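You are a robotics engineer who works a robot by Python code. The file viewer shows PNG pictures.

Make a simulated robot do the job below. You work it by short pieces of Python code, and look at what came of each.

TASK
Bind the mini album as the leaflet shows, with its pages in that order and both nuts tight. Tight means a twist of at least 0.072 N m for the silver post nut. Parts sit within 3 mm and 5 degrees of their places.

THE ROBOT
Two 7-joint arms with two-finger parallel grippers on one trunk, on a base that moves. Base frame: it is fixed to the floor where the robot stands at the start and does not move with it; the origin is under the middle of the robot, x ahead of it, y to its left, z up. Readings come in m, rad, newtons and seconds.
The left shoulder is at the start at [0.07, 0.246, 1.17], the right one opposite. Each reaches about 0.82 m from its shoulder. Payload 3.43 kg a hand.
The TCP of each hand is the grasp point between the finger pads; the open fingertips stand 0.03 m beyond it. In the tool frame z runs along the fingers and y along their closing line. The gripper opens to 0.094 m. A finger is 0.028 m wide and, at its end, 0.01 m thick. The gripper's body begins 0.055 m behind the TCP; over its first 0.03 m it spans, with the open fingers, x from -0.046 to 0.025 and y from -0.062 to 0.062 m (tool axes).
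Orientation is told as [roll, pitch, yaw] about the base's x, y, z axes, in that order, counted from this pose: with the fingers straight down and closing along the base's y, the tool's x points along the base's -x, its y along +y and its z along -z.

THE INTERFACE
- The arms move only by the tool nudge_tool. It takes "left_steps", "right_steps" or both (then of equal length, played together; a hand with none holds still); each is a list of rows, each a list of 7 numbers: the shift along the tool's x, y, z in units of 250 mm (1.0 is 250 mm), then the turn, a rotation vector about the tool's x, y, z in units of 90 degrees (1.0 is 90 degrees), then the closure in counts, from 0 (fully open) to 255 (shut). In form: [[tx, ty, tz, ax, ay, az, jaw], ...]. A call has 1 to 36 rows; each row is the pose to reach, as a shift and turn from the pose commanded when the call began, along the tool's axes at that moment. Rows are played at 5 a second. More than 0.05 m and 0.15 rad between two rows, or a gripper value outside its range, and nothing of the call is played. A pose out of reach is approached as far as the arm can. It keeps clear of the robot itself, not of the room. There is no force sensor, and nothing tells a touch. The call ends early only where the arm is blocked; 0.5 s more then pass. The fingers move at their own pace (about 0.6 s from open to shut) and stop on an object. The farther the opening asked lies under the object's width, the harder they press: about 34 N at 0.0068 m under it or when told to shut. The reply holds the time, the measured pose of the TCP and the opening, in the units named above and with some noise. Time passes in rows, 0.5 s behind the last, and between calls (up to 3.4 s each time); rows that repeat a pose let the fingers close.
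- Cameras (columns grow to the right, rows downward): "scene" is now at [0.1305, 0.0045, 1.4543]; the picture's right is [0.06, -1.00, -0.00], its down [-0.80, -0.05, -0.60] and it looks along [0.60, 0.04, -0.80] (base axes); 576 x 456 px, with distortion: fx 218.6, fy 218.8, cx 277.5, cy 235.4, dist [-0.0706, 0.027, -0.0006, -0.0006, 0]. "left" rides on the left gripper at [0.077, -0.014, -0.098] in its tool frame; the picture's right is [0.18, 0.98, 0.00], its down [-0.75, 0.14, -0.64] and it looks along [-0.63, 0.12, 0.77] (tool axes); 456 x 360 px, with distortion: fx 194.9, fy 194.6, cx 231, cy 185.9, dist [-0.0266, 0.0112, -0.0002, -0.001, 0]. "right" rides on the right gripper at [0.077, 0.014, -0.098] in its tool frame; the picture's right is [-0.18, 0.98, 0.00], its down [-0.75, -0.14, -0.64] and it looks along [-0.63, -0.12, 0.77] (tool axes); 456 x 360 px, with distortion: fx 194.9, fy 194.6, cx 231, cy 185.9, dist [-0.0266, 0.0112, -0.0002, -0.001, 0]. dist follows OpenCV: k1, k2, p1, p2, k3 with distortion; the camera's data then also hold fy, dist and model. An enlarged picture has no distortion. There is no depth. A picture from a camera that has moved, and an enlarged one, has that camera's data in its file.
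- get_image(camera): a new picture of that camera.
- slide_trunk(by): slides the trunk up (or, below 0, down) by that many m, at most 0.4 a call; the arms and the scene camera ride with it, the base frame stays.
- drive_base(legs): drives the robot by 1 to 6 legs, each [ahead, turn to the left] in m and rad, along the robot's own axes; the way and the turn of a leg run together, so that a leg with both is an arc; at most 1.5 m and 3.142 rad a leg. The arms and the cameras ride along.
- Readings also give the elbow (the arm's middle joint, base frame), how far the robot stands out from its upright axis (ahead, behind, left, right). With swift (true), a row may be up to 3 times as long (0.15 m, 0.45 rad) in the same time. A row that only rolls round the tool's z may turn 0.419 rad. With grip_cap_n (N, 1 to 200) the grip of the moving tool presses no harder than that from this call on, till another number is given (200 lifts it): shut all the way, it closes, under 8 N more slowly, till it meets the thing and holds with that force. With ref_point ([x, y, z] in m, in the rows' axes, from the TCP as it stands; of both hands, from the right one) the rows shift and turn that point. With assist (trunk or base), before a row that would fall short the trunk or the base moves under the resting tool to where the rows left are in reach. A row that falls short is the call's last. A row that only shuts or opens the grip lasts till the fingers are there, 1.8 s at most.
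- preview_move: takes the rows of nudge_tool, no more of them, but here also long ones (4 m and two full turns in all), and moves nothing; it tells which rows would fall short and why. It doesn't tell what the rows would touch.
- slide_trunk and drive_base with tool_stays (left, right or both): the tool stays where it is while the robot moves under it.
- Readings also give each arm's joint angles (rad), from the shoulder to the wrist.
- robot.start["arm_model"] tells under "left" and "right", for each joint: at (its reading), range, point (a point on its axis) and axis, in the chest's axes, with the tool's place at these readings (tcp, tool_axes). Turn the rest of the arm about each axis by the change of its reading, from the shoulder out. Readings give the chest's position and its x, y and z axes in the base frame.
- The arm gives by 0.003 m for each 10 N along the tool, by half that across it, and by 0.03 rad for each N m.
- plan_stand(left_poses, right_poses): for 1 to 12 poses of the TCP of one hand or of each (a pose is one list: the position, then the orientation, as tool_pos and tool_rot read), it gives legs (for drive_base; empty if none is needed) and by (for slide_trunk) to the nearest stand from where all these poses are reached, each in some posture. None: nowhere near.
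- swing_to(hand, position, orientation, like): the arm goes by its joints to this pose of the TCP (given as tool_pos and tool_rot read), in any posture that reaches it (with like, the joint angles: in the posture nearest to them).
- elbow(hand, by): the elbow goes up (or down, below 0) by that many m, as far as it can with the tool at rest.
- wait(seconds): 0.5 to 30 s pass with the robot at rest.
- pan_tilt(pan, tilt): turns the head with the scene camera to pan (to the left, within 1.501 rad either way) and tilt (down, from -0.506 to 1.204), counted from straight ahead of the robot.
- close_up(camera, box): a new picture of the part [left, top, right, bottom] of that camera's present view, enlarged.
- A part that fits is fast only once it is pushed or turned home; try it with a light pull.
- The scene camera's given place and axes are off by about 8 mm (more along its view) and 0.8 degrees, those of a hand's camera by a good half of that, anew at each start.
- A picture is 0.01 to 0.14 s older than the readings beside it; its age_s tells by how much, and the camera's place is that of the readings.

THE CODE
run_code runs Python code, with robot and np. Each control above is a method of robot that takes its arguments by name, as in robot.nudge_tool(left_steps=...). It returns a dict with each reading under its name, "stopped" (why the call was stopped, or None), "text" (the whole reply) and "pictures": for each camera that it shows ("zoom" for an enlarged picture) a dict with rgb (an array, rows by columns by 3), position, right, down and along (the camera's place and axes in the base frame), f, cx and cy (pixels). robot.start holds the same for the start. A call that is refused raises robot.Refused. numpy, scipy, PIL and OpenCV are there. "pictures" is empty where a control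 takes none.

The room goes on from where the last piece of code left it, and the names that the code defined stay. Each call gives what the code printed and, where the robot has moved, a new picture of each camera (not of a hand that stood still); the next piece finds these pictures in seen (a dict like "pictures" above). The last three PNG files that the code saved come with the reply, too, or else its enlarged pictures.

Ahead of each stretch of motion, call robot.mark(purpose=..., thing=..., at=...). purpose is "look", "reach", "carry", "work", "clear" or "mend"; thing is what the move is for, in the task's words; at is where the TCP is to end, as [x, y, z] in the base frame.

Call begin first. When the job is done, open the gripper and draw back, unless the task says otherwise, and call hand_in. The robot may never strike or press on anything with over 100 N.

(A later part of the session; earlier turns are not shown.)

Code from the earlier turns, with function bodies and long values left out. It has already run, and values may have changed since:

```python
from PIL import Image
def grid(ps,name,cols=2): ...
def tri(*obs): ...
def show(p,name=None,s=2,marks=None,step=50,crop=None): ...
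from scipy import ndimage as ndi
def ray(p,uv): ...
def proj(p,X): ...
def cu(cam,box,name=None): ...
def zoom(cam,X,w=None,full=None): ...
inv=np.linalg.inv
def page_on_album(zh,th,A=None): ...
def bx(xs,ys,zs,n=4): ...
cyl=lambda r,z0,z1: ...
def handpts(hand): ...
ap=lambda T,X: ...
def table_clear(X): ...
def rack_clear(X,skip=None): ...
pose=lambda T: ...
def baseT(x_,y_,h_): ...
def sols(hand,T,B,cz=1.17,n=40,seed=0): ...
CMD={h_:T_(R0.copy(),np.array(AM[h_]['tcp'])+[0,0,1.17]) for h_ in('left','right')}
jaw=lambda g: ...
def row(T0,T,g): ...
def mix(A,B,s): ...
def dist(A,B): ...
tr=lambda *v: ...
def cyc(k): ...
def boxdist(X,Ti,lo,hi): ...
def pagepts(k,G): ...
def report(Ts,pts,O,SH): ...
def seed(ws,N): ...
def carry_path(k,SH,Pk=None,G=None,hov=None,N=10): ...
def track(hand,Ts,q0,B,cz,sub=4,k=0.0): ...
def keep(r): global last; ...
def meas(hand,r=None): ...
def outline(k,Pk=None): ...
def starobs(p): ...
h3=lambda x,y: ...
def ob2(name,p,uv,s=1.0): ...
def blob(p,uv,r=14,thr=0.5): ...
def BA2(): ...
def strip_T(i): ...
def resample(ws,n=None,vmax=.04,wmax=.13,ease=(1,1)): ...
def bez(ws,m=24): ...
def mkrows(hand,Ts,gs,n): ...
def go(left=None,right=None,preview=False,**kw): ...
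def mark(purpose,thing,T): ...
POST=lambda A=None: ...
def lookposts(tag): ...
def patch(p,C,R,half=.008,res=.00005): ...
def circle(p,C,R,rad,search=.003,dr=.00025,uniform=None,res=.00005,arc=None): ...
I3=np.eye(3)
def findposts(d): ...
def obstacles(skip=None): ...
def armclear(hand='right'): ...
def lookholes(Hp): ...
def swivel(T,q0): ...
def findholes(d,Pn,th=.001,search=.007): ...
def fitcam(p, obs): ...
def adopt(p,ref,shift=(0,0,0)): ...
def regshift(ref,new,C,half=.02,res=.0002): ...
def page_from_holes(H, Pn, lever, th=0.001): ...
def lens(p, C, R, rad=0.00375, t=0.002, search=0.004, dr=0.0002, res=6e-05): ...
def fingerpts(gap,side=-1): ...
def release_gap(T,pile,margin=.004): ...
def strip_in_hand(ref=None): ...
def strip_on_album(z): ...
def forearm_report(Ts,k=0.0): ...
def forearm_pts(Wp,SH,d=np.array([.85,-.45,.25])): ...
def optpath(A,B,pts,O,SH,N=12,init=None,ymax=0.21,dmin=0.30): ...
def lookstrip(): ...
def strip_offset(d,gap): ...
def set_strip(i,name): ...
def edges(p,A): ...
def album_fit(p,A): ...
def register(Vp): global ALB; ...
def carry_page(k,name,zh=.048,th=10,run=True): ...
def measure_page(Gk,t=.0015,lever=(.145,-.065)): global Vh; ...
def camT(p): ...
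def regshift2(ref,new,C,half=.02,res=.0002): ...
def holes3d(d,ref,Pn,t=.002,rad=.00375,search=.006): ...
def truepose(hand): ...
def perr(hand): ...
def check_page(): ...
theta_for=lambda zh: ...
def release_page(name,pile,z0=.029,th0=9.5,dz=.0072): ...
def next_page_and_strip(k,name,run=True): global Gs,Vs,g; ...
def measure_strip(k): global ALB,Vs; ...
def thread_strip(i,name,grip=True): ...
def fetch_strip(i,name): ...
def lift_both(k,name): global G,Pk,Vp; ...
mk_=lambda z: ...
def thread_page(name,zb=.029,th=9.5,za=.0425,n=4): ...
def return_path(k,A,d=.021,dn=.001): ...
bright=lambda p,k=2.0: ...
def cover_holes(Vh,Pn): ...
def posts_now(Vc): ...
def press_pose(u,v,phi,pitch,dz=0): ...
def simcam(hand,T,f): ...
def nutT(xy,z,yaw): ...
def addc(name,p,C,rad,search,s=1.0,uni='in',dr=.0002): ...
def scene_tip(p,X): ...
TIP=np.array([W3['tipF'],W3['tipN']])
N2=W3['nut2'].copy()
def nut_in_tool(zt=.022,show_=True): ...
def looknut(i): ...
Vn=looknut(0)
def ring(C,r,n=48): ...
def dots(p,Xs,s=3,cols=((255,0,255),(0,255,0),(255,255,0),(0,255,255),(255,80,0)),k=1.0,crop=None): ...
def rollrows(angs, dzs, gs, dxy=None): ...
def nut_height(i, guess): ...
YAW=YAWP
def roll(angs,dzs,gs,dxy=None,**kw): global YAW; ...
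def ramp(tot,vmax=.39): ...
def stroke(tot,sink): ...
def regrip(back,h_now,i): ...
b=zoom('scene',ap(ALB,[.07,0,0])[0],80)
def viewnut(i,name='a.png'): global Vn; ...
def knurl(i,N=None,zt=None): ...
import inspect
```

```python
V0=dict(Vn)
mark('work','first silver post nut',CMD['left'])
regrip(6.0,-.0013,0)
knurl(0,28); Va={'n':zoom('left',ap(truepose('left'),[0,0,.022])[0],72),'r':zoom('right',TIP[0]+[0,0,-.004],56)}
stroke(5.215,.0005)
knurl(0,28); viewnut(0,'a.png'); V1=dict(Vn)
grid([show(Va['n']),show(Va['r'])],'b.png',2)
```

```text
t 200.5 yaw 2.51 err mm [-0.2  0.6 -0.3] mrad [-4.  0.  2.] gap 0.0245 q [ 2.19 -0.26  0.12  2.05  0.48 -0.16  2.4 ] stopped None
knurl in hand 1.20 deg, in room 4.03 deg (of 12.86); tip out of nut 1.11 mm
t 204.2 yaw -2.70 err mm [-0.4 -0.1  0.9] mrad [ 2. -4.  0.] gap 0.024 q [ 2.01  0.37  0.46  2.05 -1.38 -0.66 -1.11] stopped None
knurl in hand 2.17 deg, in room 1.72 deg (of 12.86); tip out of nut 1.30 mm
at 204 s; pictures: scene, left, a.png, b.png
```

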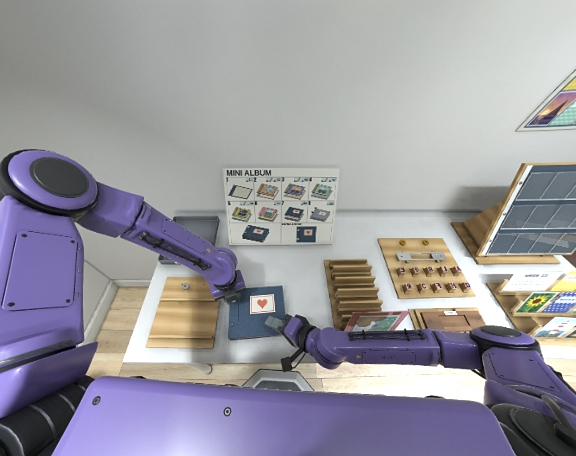

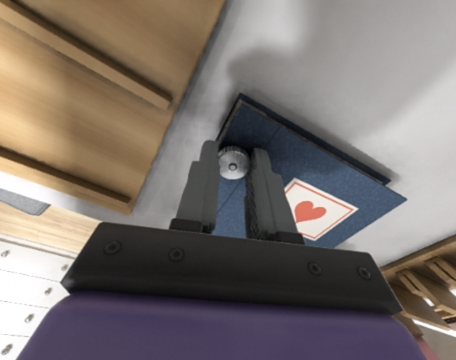

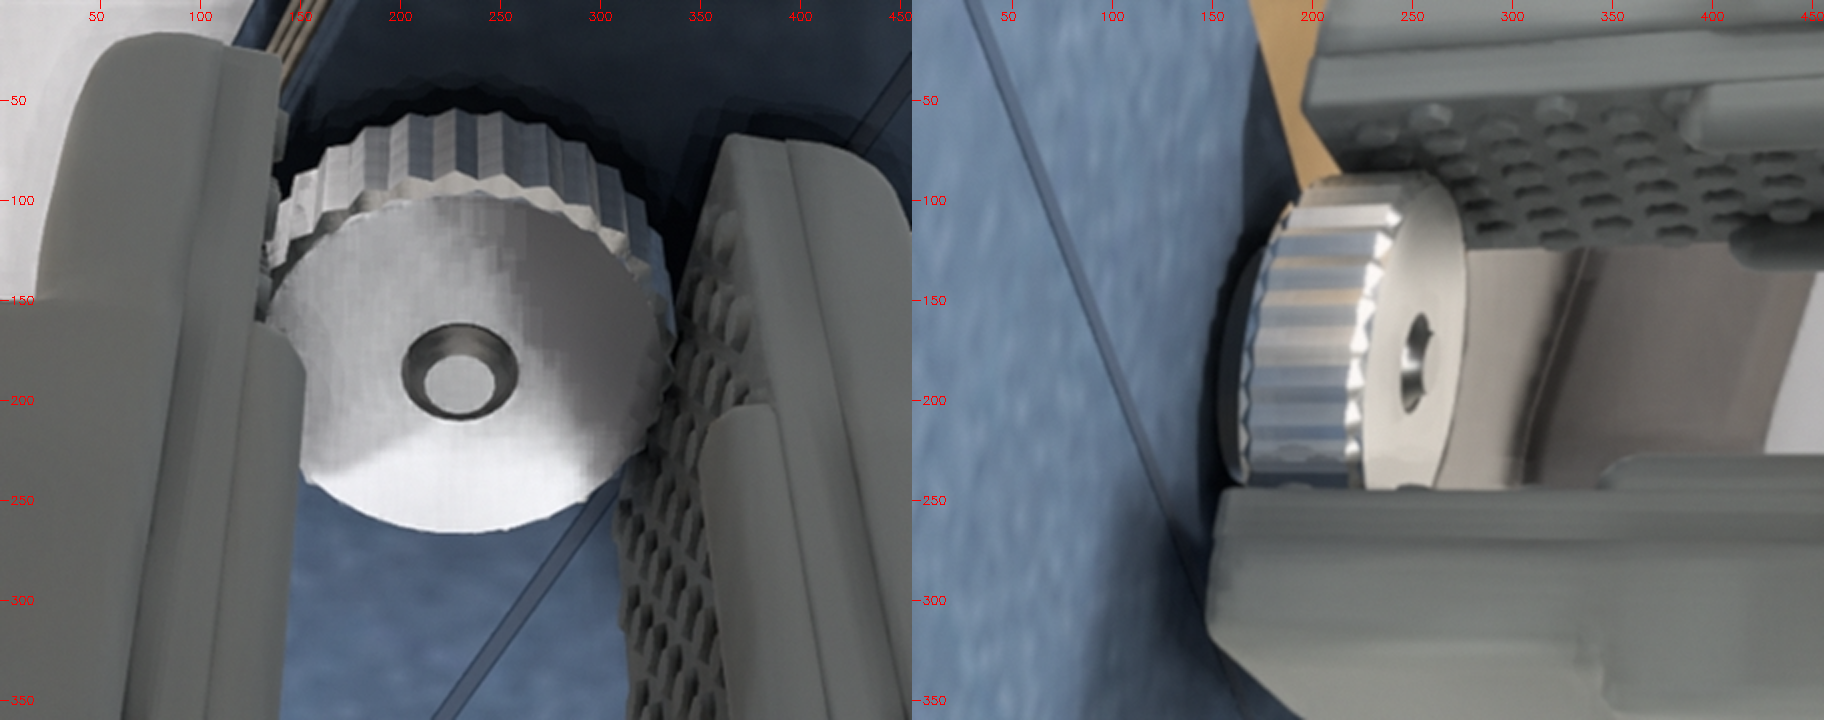

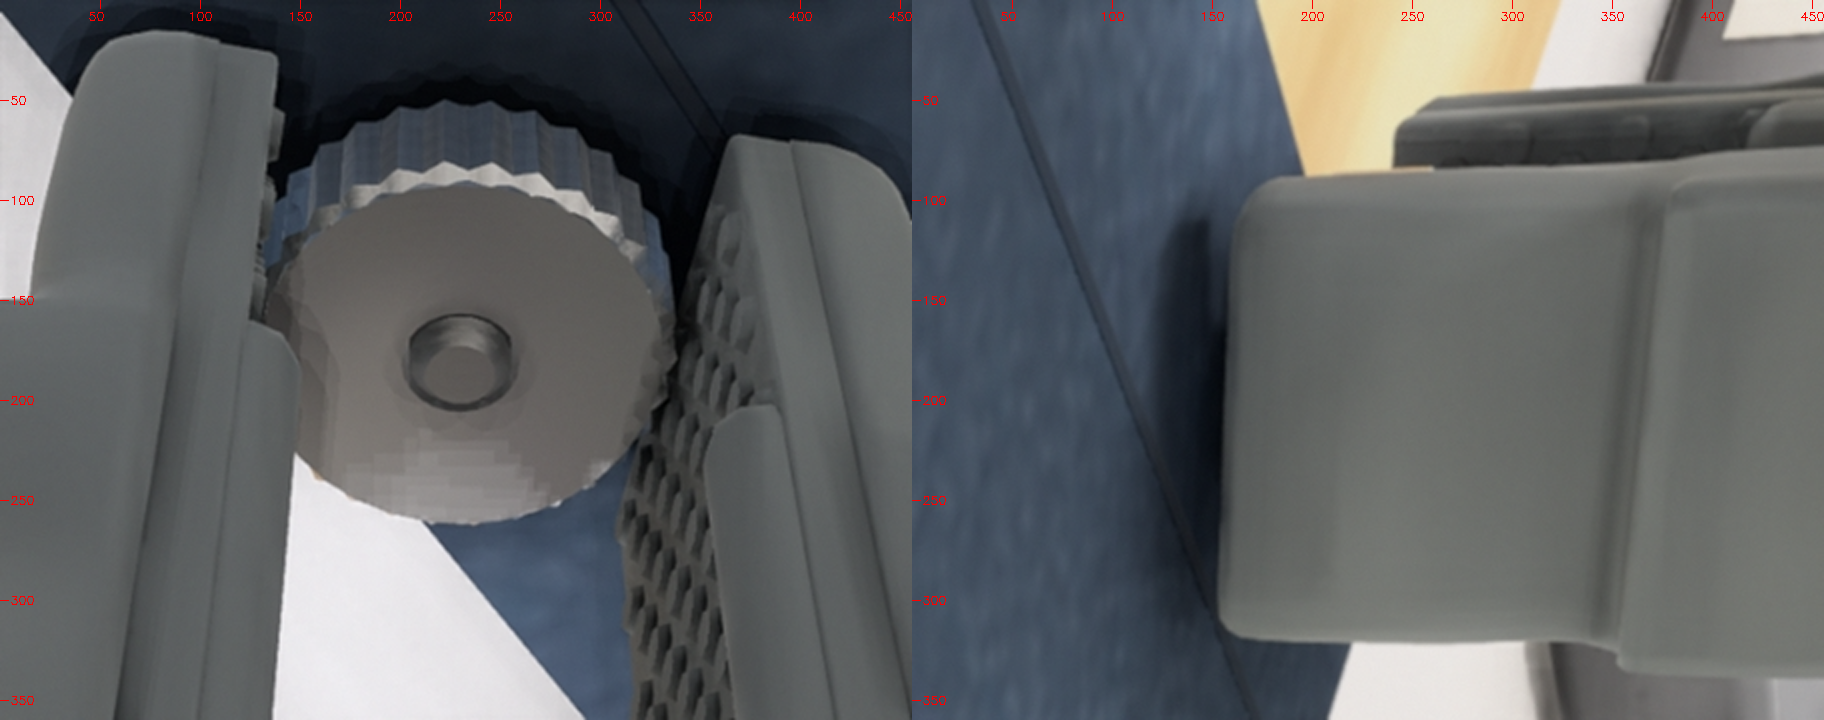

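```python
import cv2
def up(p,box,s=6):
    im=Image.fromarray(p['rgb']).crop(box); return im.resize((im.width*s,im.height*s),Image.BICUBIC)
p=V1['n']; T=truepose('left'); ztop=TIP[0][2]-.0013
a=circle(p,np.r_[T[:2,3],ztop],I3,.0033,.003,.0002,'out'); C=a[1]; print(C)
a0=np.arctan2(T[1,0],T[0,0])
# polar unwrap in the plane 1 mm under the top face
an=a0+np.radians(np.linspace(-90,90,1441)); rr=np.linspace(.009,.015,240)
A_,R_=np.meshgrid(an,rr)
P=np.c_[(R_*np.cos(A_)).ravel(),(R_*np.sin(A_)).ravel(),np.full(A_.size,-.001)]+C
uv=proj(p,P).astype(np.float32)
im=cv2.remap(p['rgb'],uv[:,0].reshape(A_.shape),uv[:,1].reshape(A_.shape),cv2.INTER_CUBIC)
im=np.ascontiguousarray(im)
for d in range(-90,91,10): cv2.line(im,(int((d+90)*8),0),(int((d+90)*8),12),(255,0,0),1); cv2.putText(im,str(d),(int((d+90)*8)-10,25),0,.4,(255,0,0),1)
for r in range(9,16): cv2.putText(im,str(r),(0,int((r-9)*40)+4),0,.4,(0,255,0),1)
Image.fromarray(im).save('a.png')
up(V1['r'],(140,70,300,260),6).save('b.png')
```

```text
[0.5446 0.1616 0.8423]
at 204 s; pictures: a.png, b.png
```

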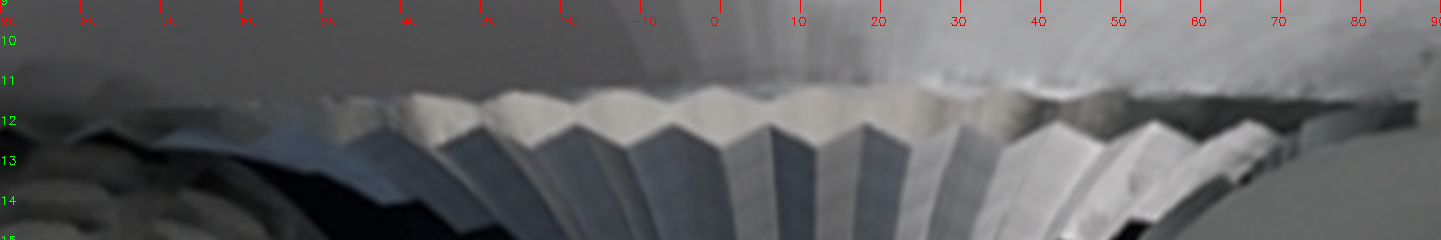

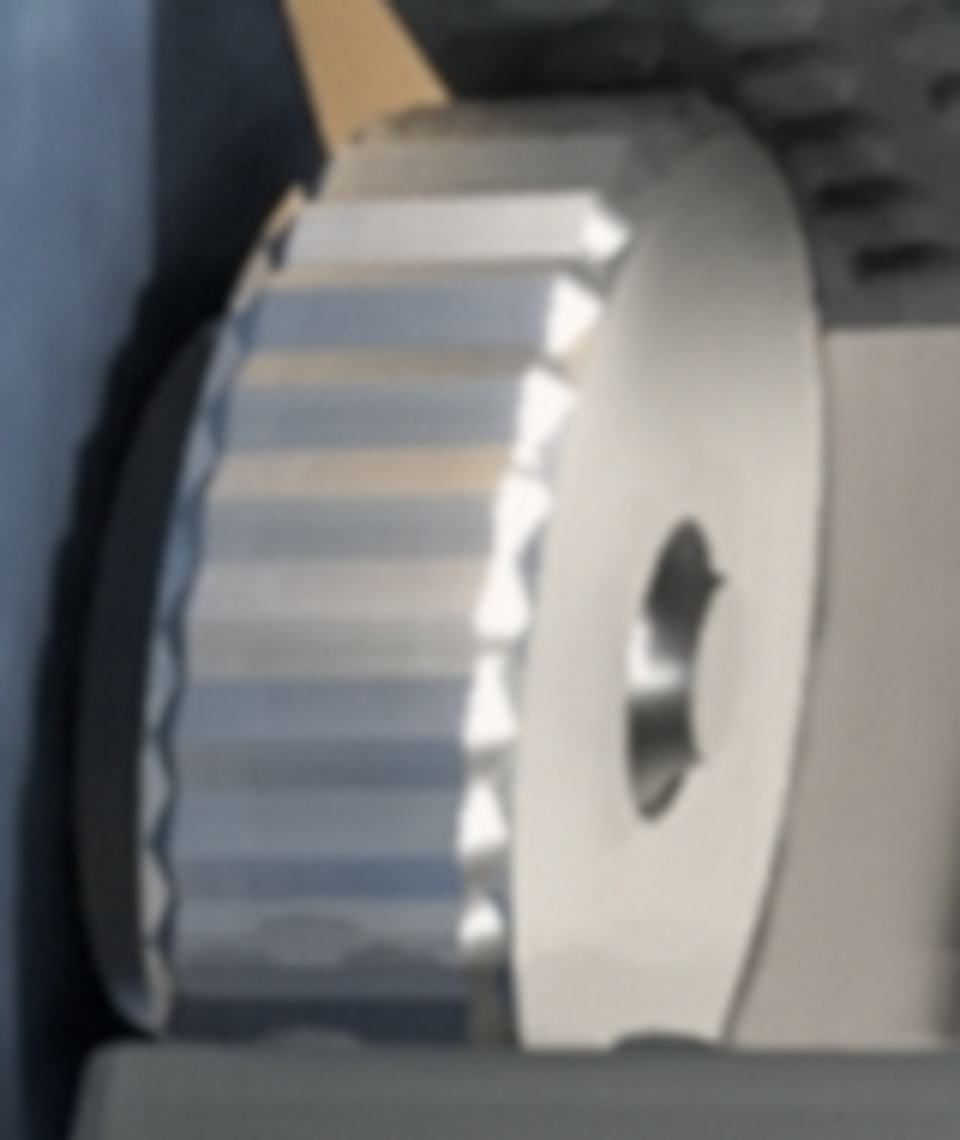

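```python
def knurl2(p,i=0,zt=None,ret=False):
    T=camT(p)@inv(MNT_left); ztop=TIP[i][2]-.0013 if zt is None else zt
    a=circle(p,np.r_[T[:2,3],ztop],I3,.0033,.003,.0002,'out'); C=a[1]
    a0=np.arctan2(T[1,0],T[0,0])
    an=a0+np.radians(np.linspace(-45,35,641)); rr=np.linspace(.0105,.0135,120)
    A_,R_=np.meshgrid(an,rr)
    P=np.c_[(R_*np.cos(A_)).ravel(),(R_*np.sin(A_)).ravel(),np.full(A_.size,-.001)]+C
    uv=proj(p,P).astype(np.float32)
    im=cv2.remap(p['rgb'],uv[:,0].reshape(A_.shape),uv[:,1].reshape(A_.shape),cv2.INTER_CUBIC)
    g_=im.astype(np.float32).mean(2)
    # brightness along the ring that cuts through the teeth of the chamfer
    best=None
    for k in range(55,100,2):
        pr=g_[k-4:k+5].mean(0); pr=(pr-ndi.gaussian_filter1d(pr,48))*np.hanning(len(pr)); c=pr@np.exp(1j*30*(an-a0))
        if best is None or abs(c)>abs(best[0]): best=(c,k)
    ph=np.degrees(np.angle(best[0]))/30
    print('hand yaw %.1f; tooth in hand %.2f deg; in room %.2f deg (of 12); ring r %.2f amp %.0f; C'%(np.degrees(a0),ph%12,(ph+np.degrees(a0))%12,rr[best[1]]*1000,abs(best[0])),C.round(4))
    return np.ascontiguousarray(im)
ims=[knurl2(V['n']) for V in (V0,Va,V1)]
Image.fromarray(np.vstack(ims)).resize((1282,720)).save('a.png')
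```

```text
hand yaw -19.9; tooth in hand 11.11 deg; in room 3.19 deg (of 12); ring r 12.44 amp 10689; C [0.5441 0.1633 0.8423]
hand yaw -35.7; tooth in hand 3.16 deg; in room 3.42 deg (of 12); ring r 12.54 amp 9664; C [0.5437 0.1645 0.8423]
hand yaw 25.3; tooth in hand 0.39 deg; in room 1.66 deg (of 12); ring r 12.39 amp 7592; C [0.5446 0.1616 0.8423]
at 204 s; pictures: a.png
```

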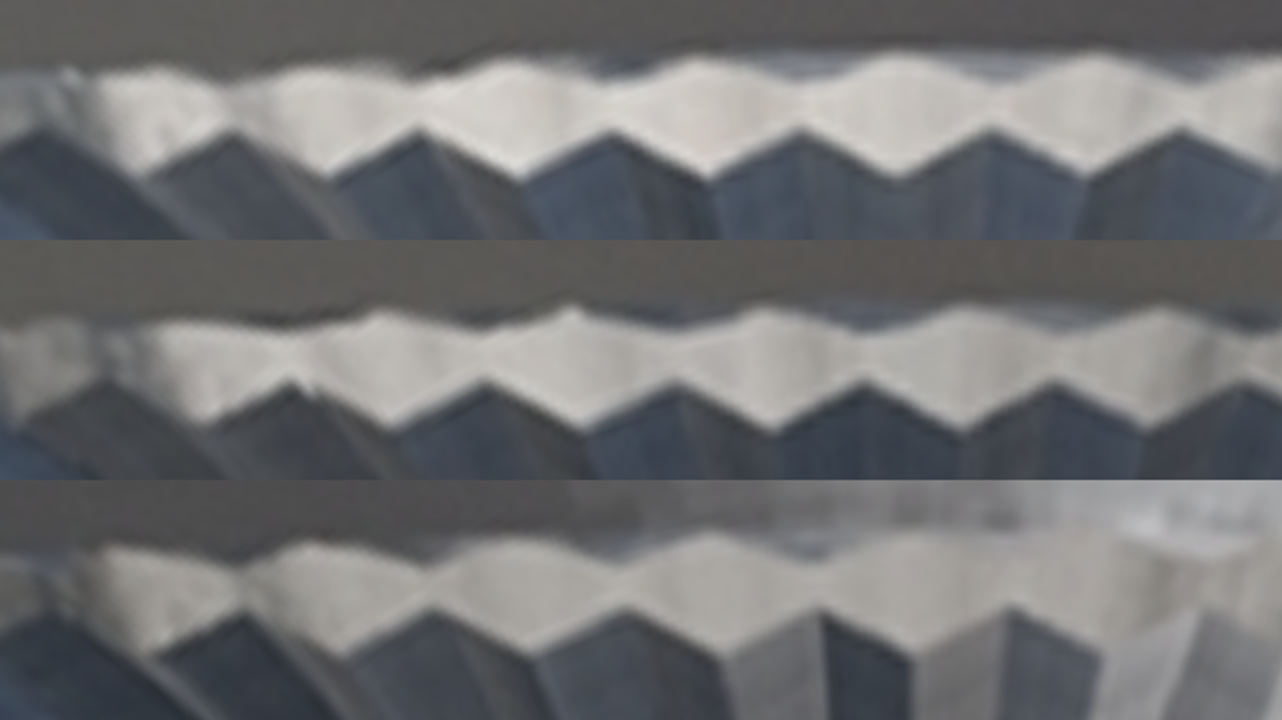

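```python
mark('work','first silver post nut',CMD['left'])
stroke(np.radians(18),0)
viewnut(0,'a.png'); V2=dict(Vn)
ims=[knurl2(V['n']) for V in (V1,V2)]
Image.fromarray(np.vstack(ims)).resize((1282,480)).save('b.png')
A_=up(V1['r'],(140,70,300,260),5); B_=up(V2['r'],(140,70,300,260),5)
Image.fromarray(np.hstack([np.array(A_),np.array(B_)])).save('c.png')
```

```text
t 205.3 yaw -3.01 err mm [-0.8 -0.3  1. ] mrad [ 1. -2.  8.] gap 0.0242 q [ 1.99  0.4   0.48  2.04 -1.4  -0.7  -1.4 ] stopped None
hand yaw 25.3; tooth in hand 0.39 deg; in room 1.66 deg (of 12); ring r 12.39 amp 7592; C [0.5446 0.1616 0.8423]
hand yaw 7.7; tooth in hand 5.29 deg; in room 0.98 deg (of 12); ring r 12.39 amp 10060; C [0.5452 0.1626 0.8423]
at 205 s; pictures: scene, left, a.png, b.png, c.png
```

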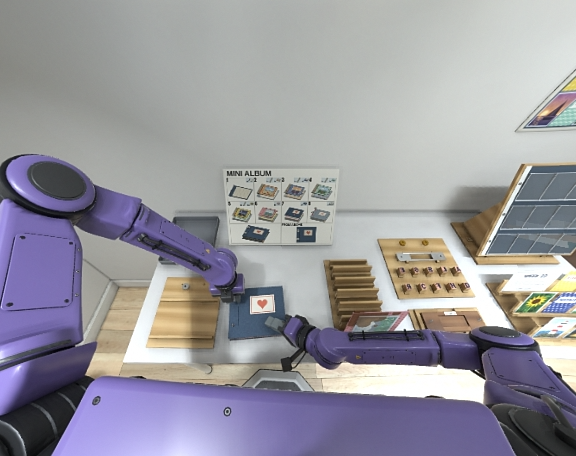

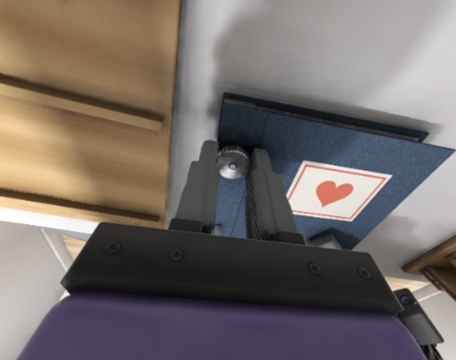

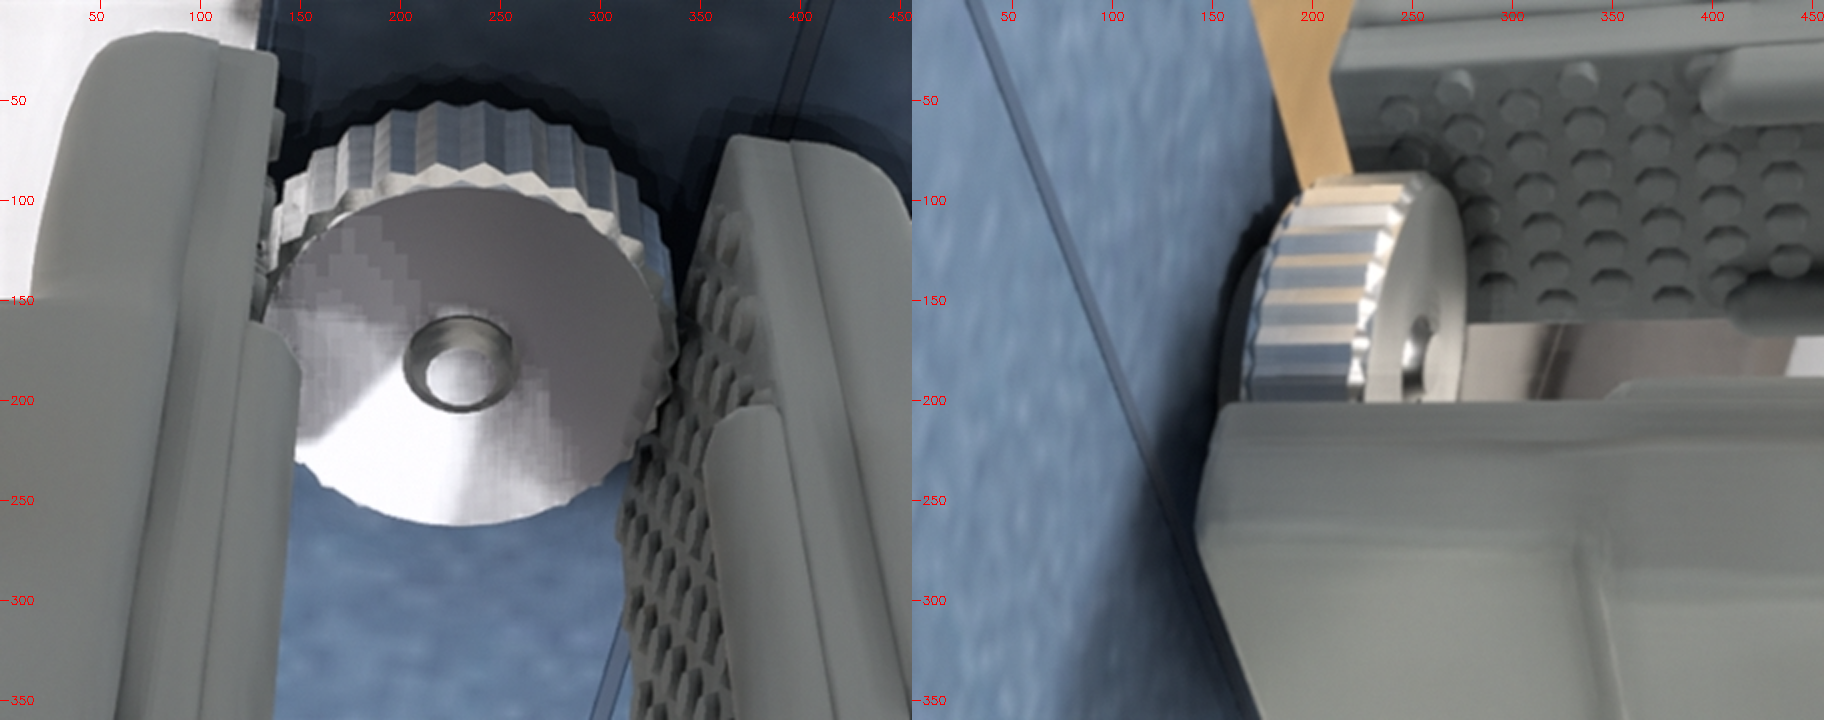

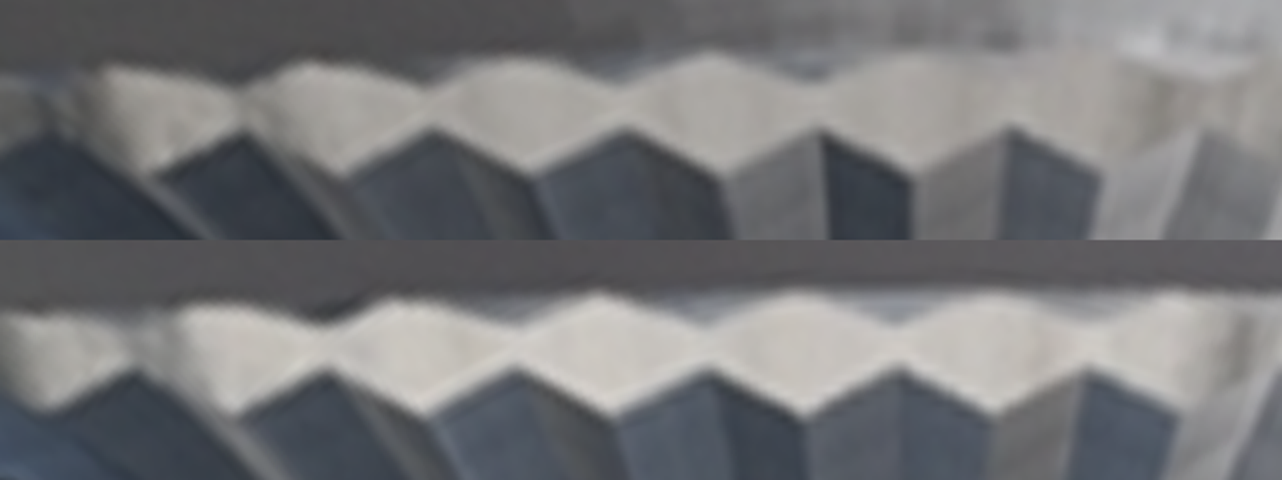

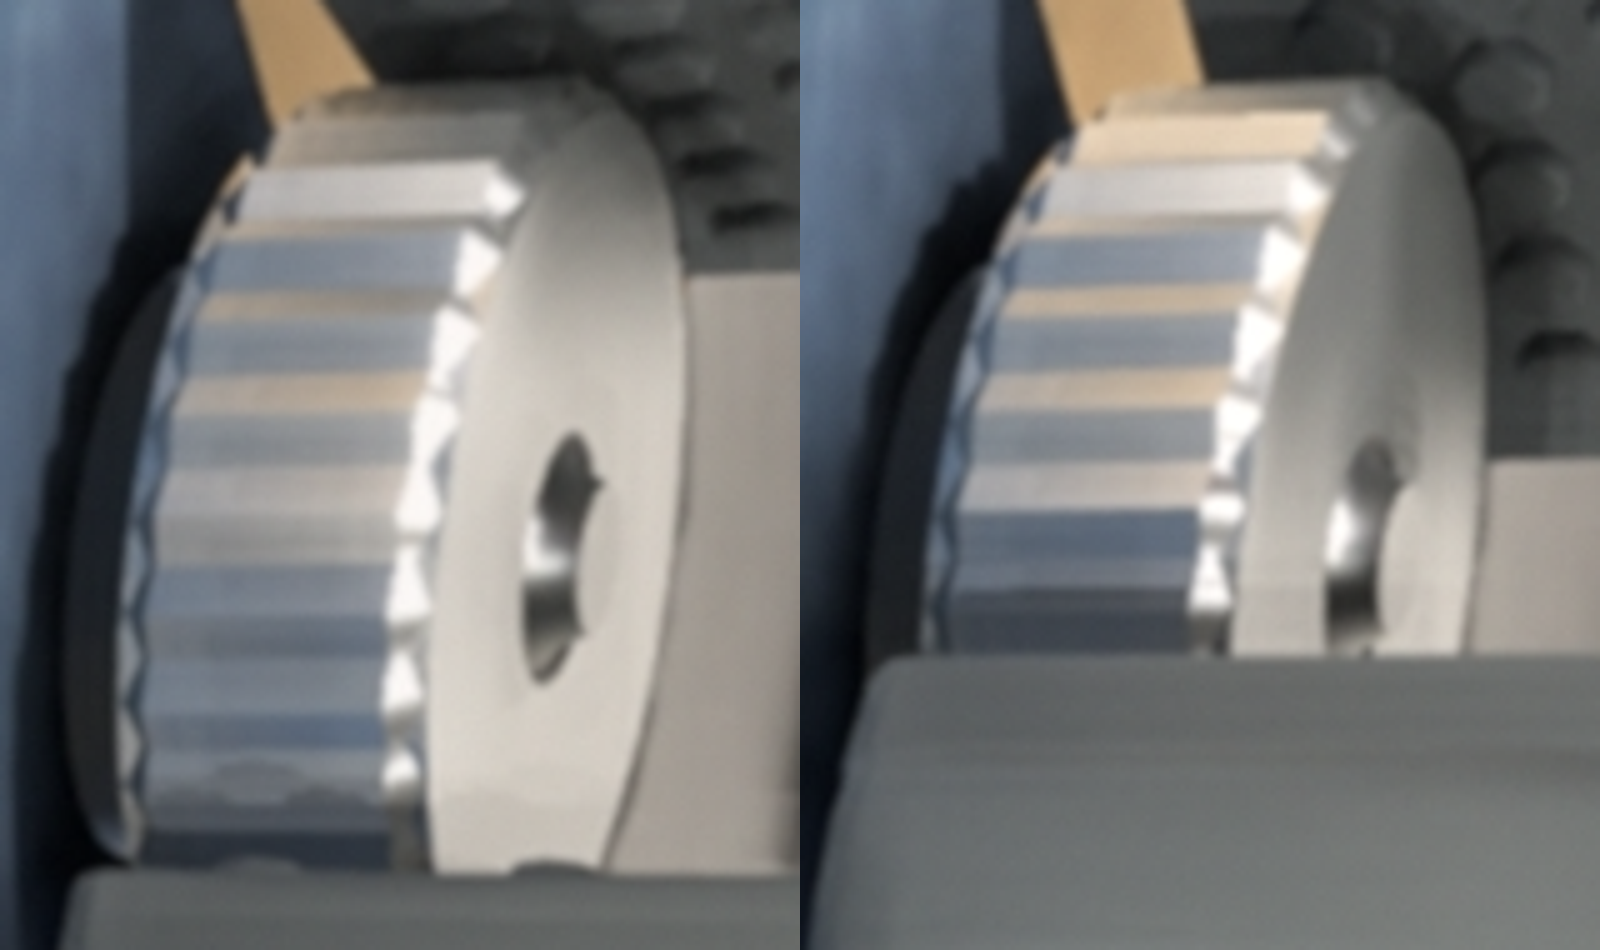

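```python
ps=zoom('scene',N2,50)
print(proj(ps,N2), proj(ps,ring(N2,.012,8)).round(0).tolist())
grid([show(ps)],'a.png',1)
print(CMD['left'].round(4),YAW)
def travel(xy,z1,yaw1,zc,n=None,g=.033,pre=1):
    # rows: rise, travel and sink while the hand winds round its own axis
    T0=CMD['left']; p0=T0[:3,3]; p1=np.r_[xy,z1]; tot=YAW-yaw1
    a_=ramp(tot,.40) if n is None else None
    n=len(a_); s=(np.arange(n)+1)/n
    sm=lambda x:(lambda u:u*u*(3-2*u))(np.clip(x,0,1))
    h=sm((s-.15)/.75); z=p0[2]+(zc-p0[2])*sm(s/.3)+(z1-zc)*sm((s-.65)/.35)
    P=np.c_[p0[0]+(p1[0]-p0[0])*h,p0[1]+(p1[1]-p0[1])*h,z]; L=(P-p0)@T0[:3,:3]
    return np.r_[[0]*pre,a_],np.r_[[0]*pre,L[:,2]],[g]*(n+pre),np.vstack([np.zeros((pre,2)),L[:,:2]]),P
a_,dz_,g_,dxy_,P_=travel(N2[:2],.872,1.1,.895)
print(np.c_[a_[1:],P_].round(3))
print(robot.preview_move(left_steps=rollrows(a_,dz_,g_,dxy_))['text'])
```

```text
[290.8447 224.6929] [[303.0, 190.0], [273.0, 199.0], [254.0, 223.0], [256.0, 248.0], [279.0, 260.0], [309.0, 251.0], [328.0, 227.0], [325.0, 201.0]]
[[ 0.9919  0.1271  0.      0.5456]
 [ 0.1271 -0.9919  0.      0.1634]
 [ 0.      0.     -1.      0.8638]
 [ 0.      0.      0.      1.    ]] -3.0141592653589795
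[[-0.161  0.546  0.163  0.87 ]
 [-0.501  0.546  0.164  0.882]
 [-0.894  0.548  0.172  0.893]
 [-1.288  0.552  0.191  0.895]
 [-1.681  0.558  0.216  0.895]
 [-2.075  0.564  0.246  0.895]
 [-2.468  0.571  0.276  0.895]
 [-2.862  0.577  0.304  0.895]
 [-3.256  0.583  0.327  0.89 ]
 [-3.649  0.586  0.342  0.883]
 [-3.971  0.587  0.346  0.875]
 [-4.114  0.587  0.346  0.872]]
every row is in reach
at 205 s; pictures: scene, a.png
```

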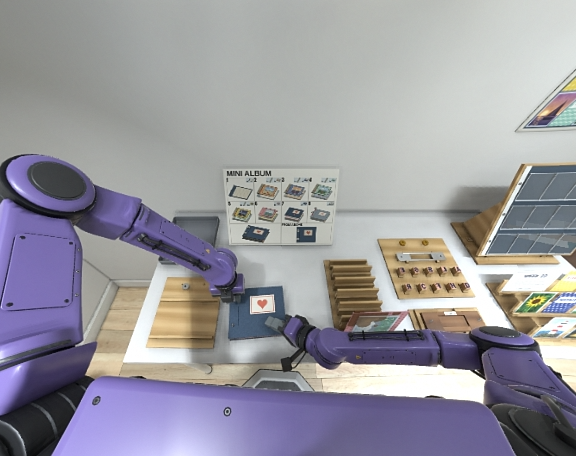

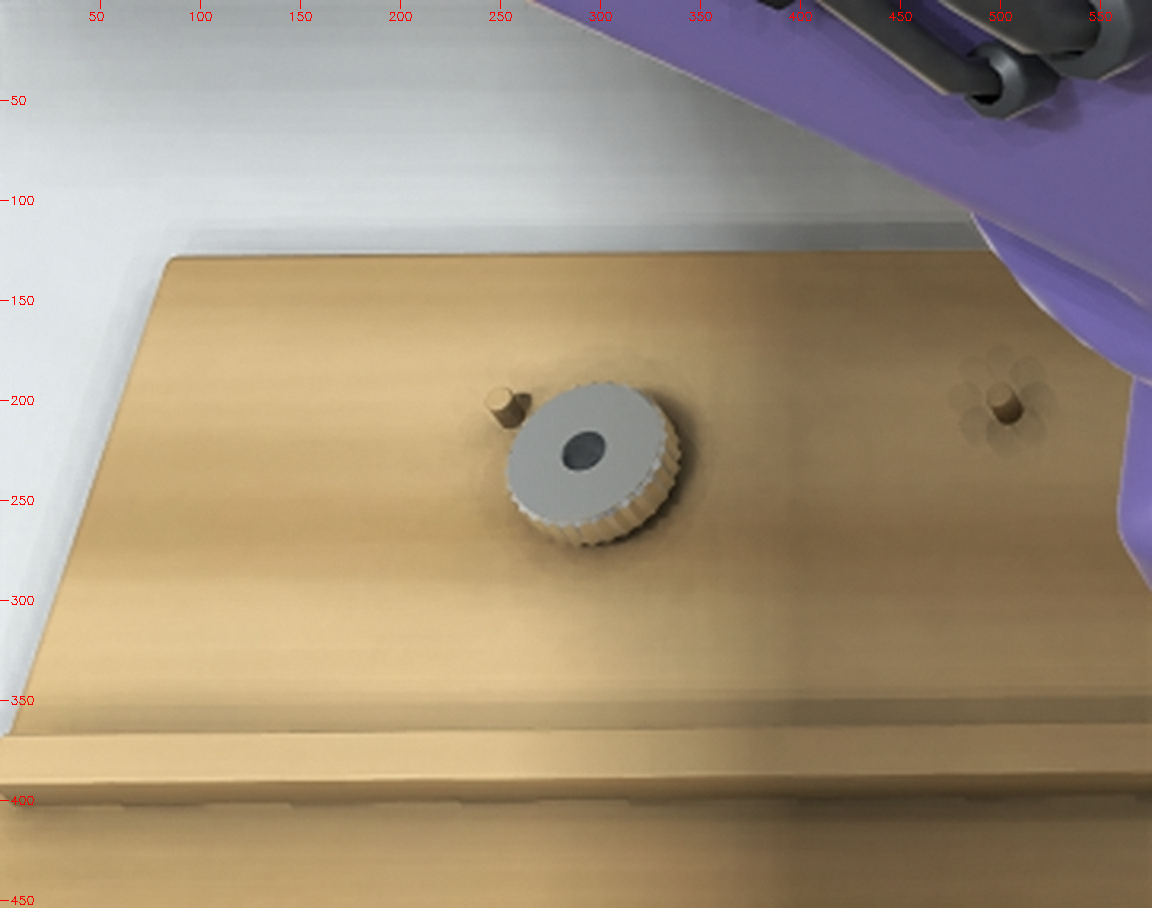

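```python
mark('reach','second silver post nut',nutT(N2[:2],.872,1.1))
roll(a_,dz_,g_,dxy_)
T=truepose('left'); perr('left')
pl=zoom('left',N2,72); ps=zoom('scene',N2,40)
a=circle(pl,N2,I3,.0032,.003,.0002,'out'); b=circle(ps,N2,I3,.0032,.003,.0002,'out')
print(a[1],b[1]); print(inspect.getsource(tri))
grid([dots(pl,[ring(a[1],.0032,24),ring(a[1],.0112,36)],s=2),dots(ps,[ring(b[1],.0032,24),ring(b[1],.0112,36)],s=1)],'a.png',2)
```

```text
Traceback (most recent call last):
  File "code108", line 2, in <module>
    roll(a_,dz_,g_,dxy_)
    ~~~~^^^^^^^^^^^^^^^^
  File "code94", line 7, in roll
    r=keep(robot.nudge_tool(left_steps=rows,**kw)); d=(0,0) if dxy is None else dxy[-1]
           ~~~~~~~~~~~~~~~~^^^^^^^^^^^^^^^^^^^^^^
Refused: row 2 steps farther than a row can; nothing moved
at 205 s; pictures: scene
```

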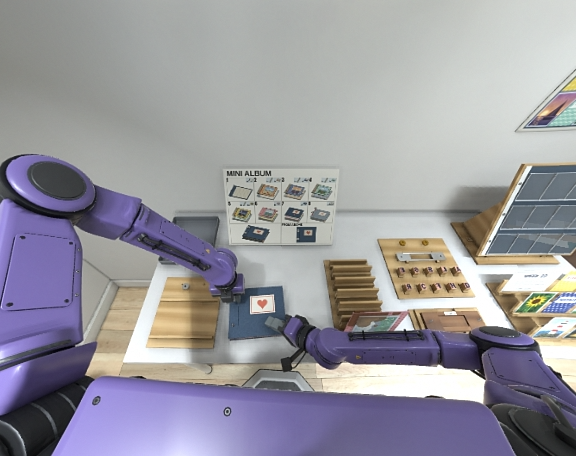

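```python
def arc(xy,z1,yaw1,zc,n,rise=.3,lead=.15,fall=.35,hend=.9):
    p0=CMD['left'][:3,3]; s=(np.arange(n)+1)/n
    sm=lambda x:(lambda u:u*u*(3-2*u))(np.clip(x,0,1))
    t=np.arange(n)+.5; v=np.minimum(1,np.minimum((t+.4)/2.5,(n-t+.3)/2.5)); yw=YAW+(yaw1-YAW)*np.cumsum(v)/v.sum()
    h=sm((s-lead)/(hend-lead)); z=p0[2]+(zc-p0[2])*sm(s/rise)+(z1-zc)*sm((s-1+fall)/fall)
    assert np.abs(np.diff(np.r_[YAW,yw])).max()<.148
    return [nutT(p0[:2]+(np.array(xy)-p0[:2])*h_,z_,y_) for h_,z_,y_ in zip(h,z,yw)]
Ts=[CMD['left'].copy()]+arc(N2[:2],.868,-1.7,.895,12)
print(np.array([T[:3,3] for T in Ts]).round(3))
mark('reach','second silver post nut',Ts[-1])
go(left=(Ts,[.033]*len(Ts))); YAW=-1.7
perr('left')
pl=zoom('left',N2,72); ps=zoom('scene',N2,40)
a=circle(pl,N2,I3,.0032,.003,.0002,'out'); b=circle(ps,N2,I3,.0032,.003,.0002,'out')
print(a[1],b[1])
grid([dots(pl,[ring(a[1],.0032,24),ring(a[1],.0112,36)],s=2),dots(ps,[ring(b[1],.0032,24),ring(b[1],.0112,36)],s=1)],'a.png',2)
```

```text
[[0.546 0.163 0.864]
 [0.546 0.163 0.87 ]
 [0.546 0.164 0.882]
 [0.548 0.172 0.893]
 [0.552 0.191 0.895]
 [0.558 0.216 0.895]
 [0.564 0.246 0.895]
 [0.571 0.276 0.895]
 [0.577 0.304 0.895]
 [0.583 0.327 0.89 ]
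 [0.586 0.342 0.881]
 [0.587 0.346 0.872]
 [0.587 0.346 0.868]]
left at [0.587  0.3479 0.8671] err mm [ 0.1  2.1 -0.9] mrad [-4. -2.  0.] gap 0.0331 q [ 2.16  0.72  0.14  1.88 -1.09 -0.61 -0.89]
rows 13 t 208.6 stopped None chest [0.1578, -0.0005, 1.2431]
left by camera data: err mm [ 0.7 -0.3 -1.1] mrad [-5.7 -0.3  0.1]
[0.5877 0.3438 0.8206] [0.5864 0.3455 0.8206]
at 209 s; pictures: scene, left, a.png
```

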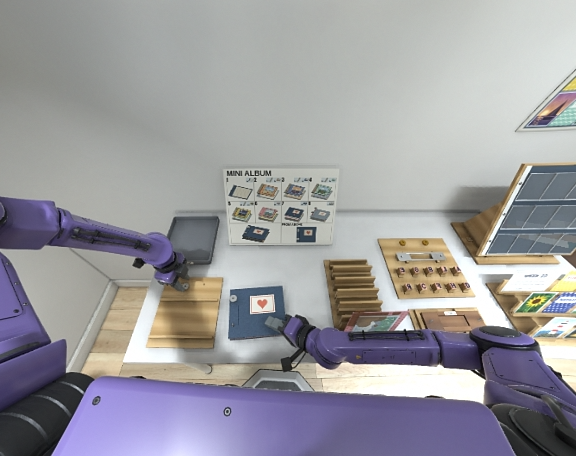

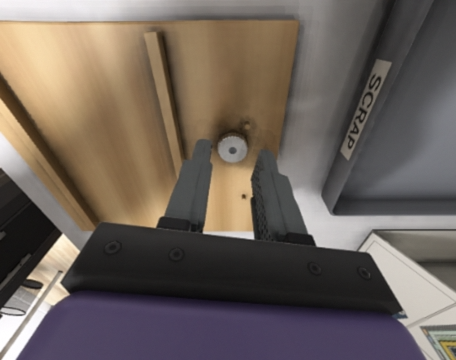

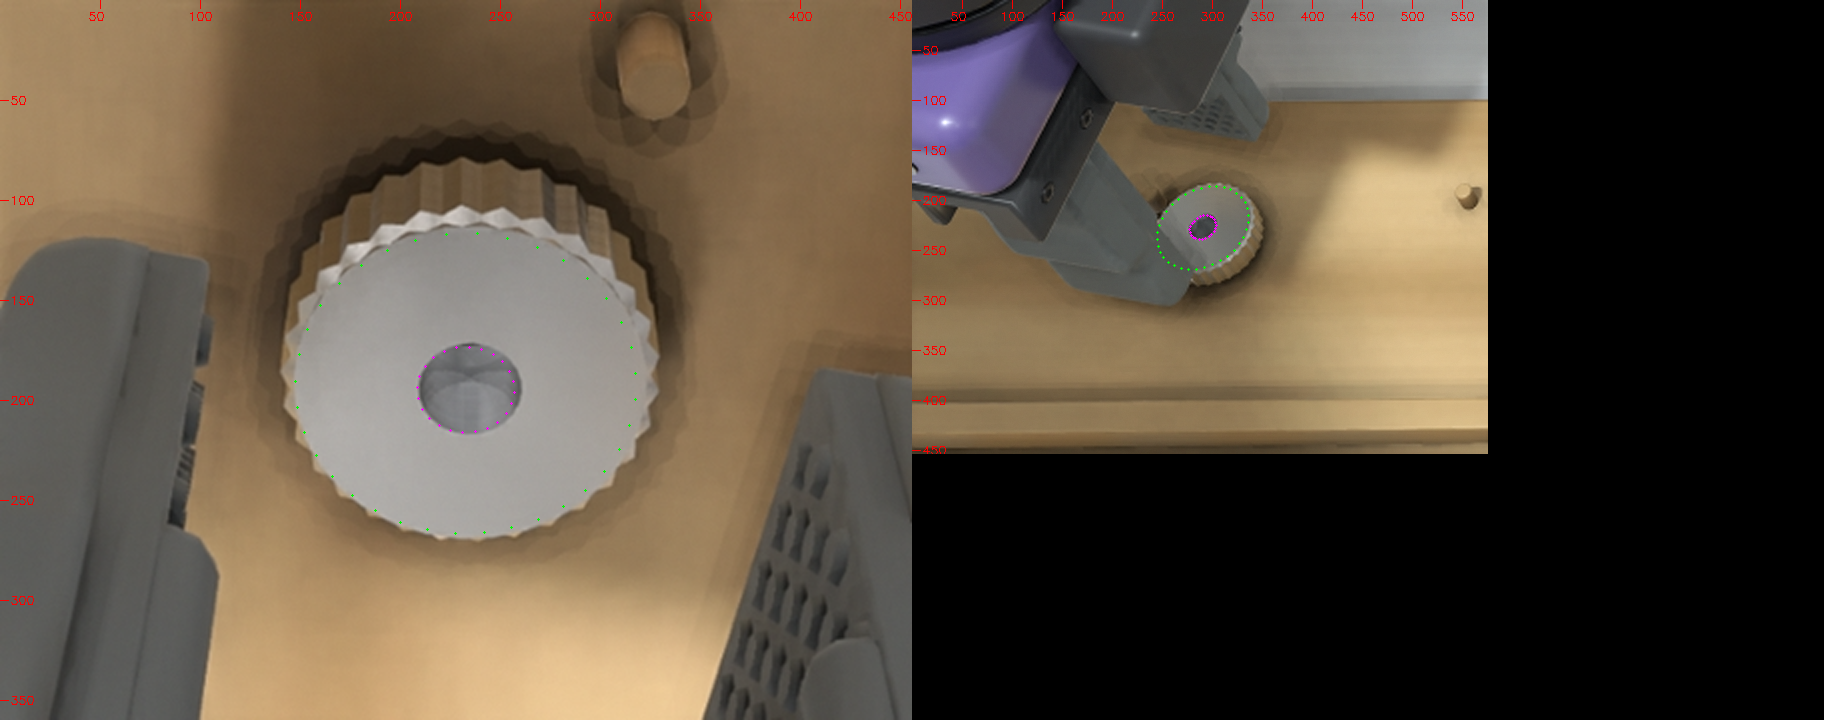

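```python
a=circle(pl,N2,I3,.0034,.003,.0002,'out'); b=circle(ps,N2,I3,.0034,.003,.0002,'out')
print(a[0],b[0],tri((pl,a[0]),(ps,b[0])))
print(tri((pl,np.array([235,194.])),(ps,b[0])))
L1=cu('scene',[220,164,284,250]); L2=cu('scene',[278,164,342,250])
L3=cu('scene',[220,163,342,250])
grid([show(L1,step=0),show(L2,step=0)],'a.png',2)
show(L3,'b.png',s=3,step=0)
```

```text
[234.4342 194.0952] [290.4914 226.0746] (array([0.5871, 0.3449, 0.8217]), [0.0009, 0.0009])
(array([0.5871, 0.3449, 0.8216]), [0.0009, 0.0009])
at 209 s; pictures: b.png
```

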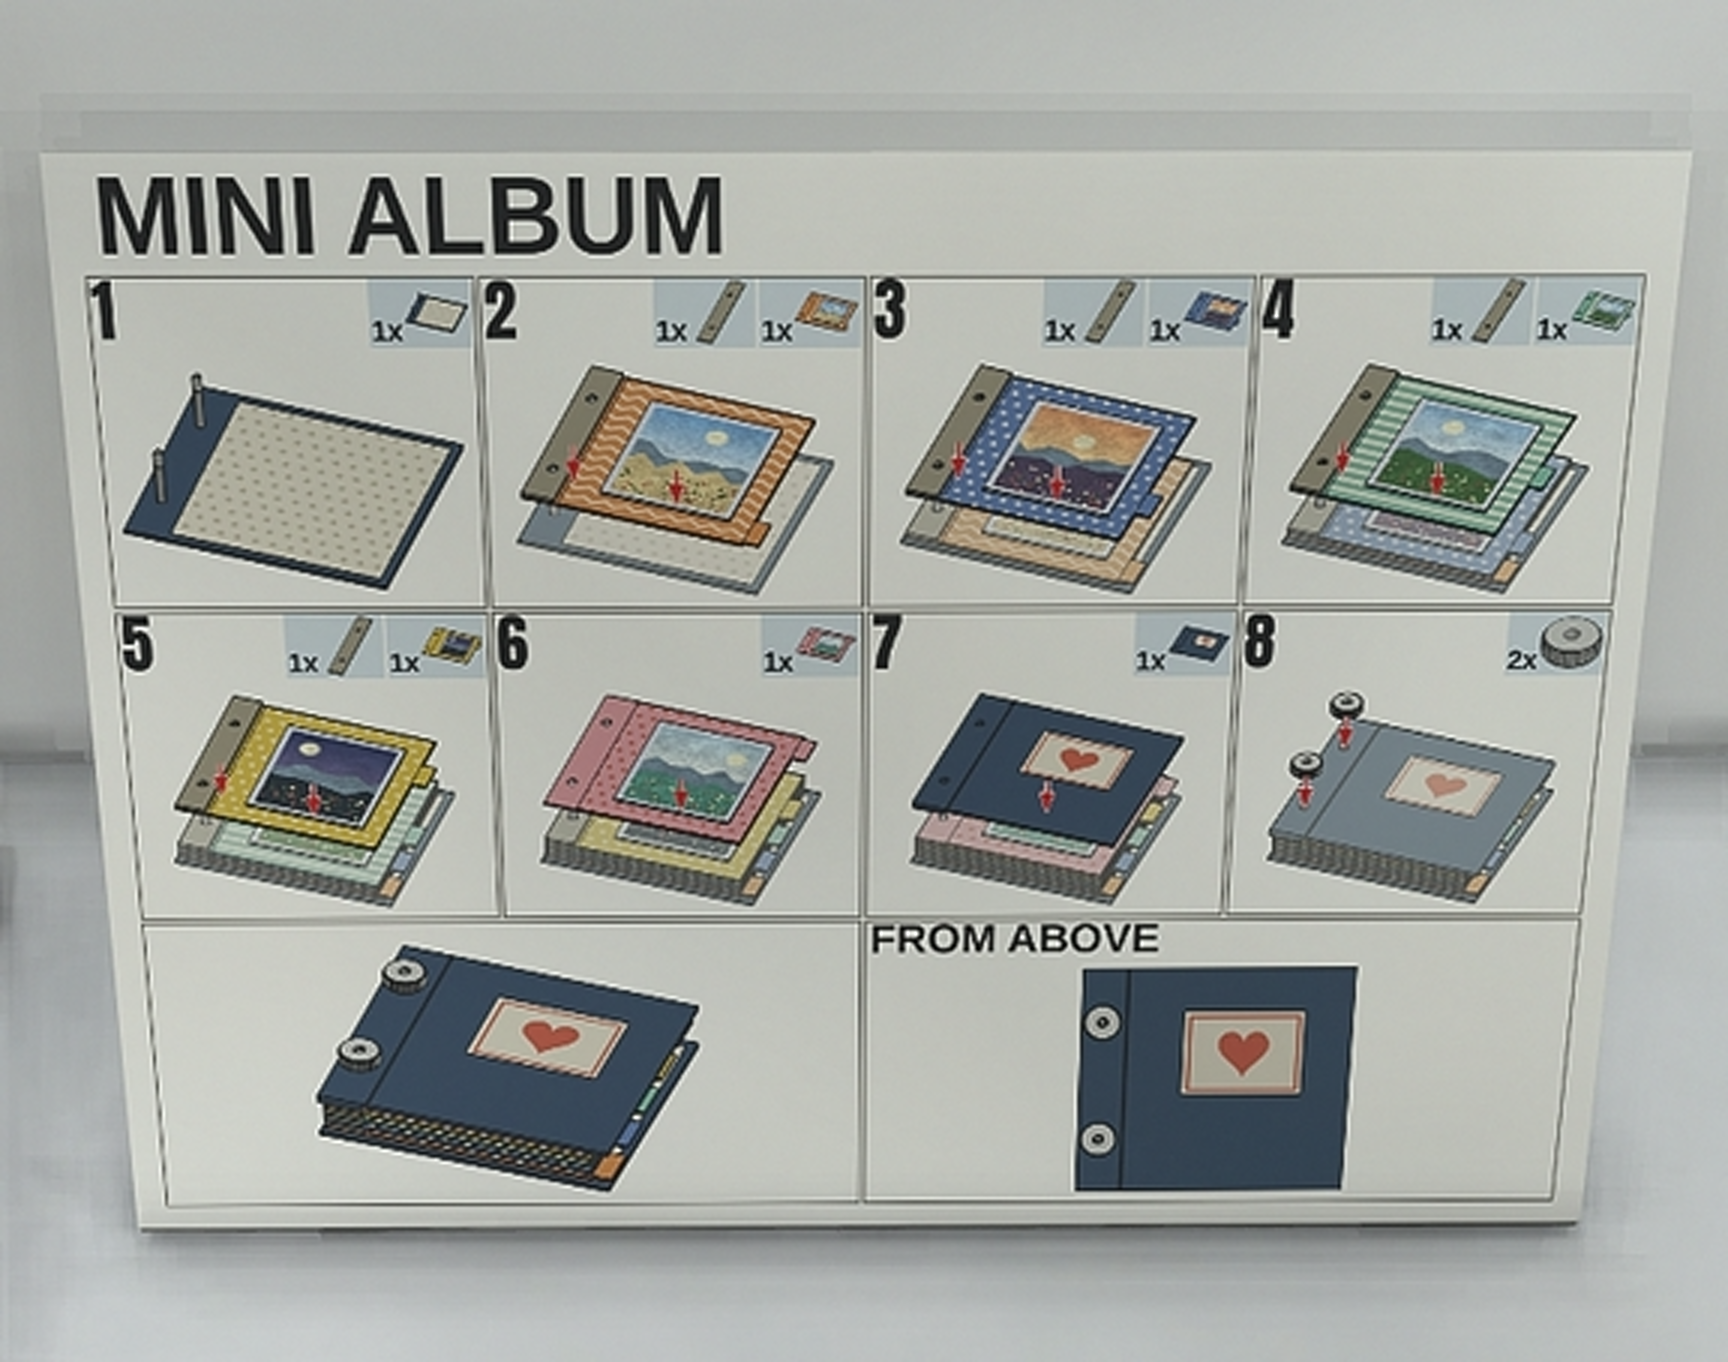

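```python
G=nutT([.5871,.3445],.8431,-1.7)
Ts=resample([CMD['left'].copy(),G],n=4)+[G,G]
mark('reach','second silver post nut',G)
go(left=(Ts,[.033]*5+[0]),grip_cap_n=8)
perr('left')
Cn,pn,vis=nut_in_tool()
PR={'near':zoom('right',TIP[1],56),'far':zoom('right',TIP[0],56)}
PS={'near':zoom('scene',TIP[1],36),'far':zoom('scene',TIP[0],36)}
grid([dots(pn,[ring(Cn,.00335,24),ring(Cn,.0112,36)],s=2),dots(PR['near'],[ring(TIP[1],.00185,16)],s=2),dots(PR['far'],[ring(TIP[0],.00185,16)],s=2)],'a.png',2)
grid([dots(PS['near'],[ring(TIP[1],.00185,16)],s=1),dots(PS['far'],[ring(TIP[0],.00185,16)],s=1)],'b.png',2)
```

```text
left at [0.5875 0.3455 0.8431] err mm [0.4 1.  0. ] mrad [-4. -2. -2.] gap 0.0246 q [ 2.07  0.7   0.16  1.84 -1.12 -0.56 -0.89]
rows 6 t 210.7 stopped None chest [0.1579, -0.0006, 1.2431]
left by camera data: err mm [-0.4  0.6  0.3] mrad [-3.8  0.2 -0.4]
bore in tool mm [-0.52  0.27 22.  ] world [0.5869 0.3445 0.8214]
at 211 s; pictures: scene, left, a.png, b.png
```

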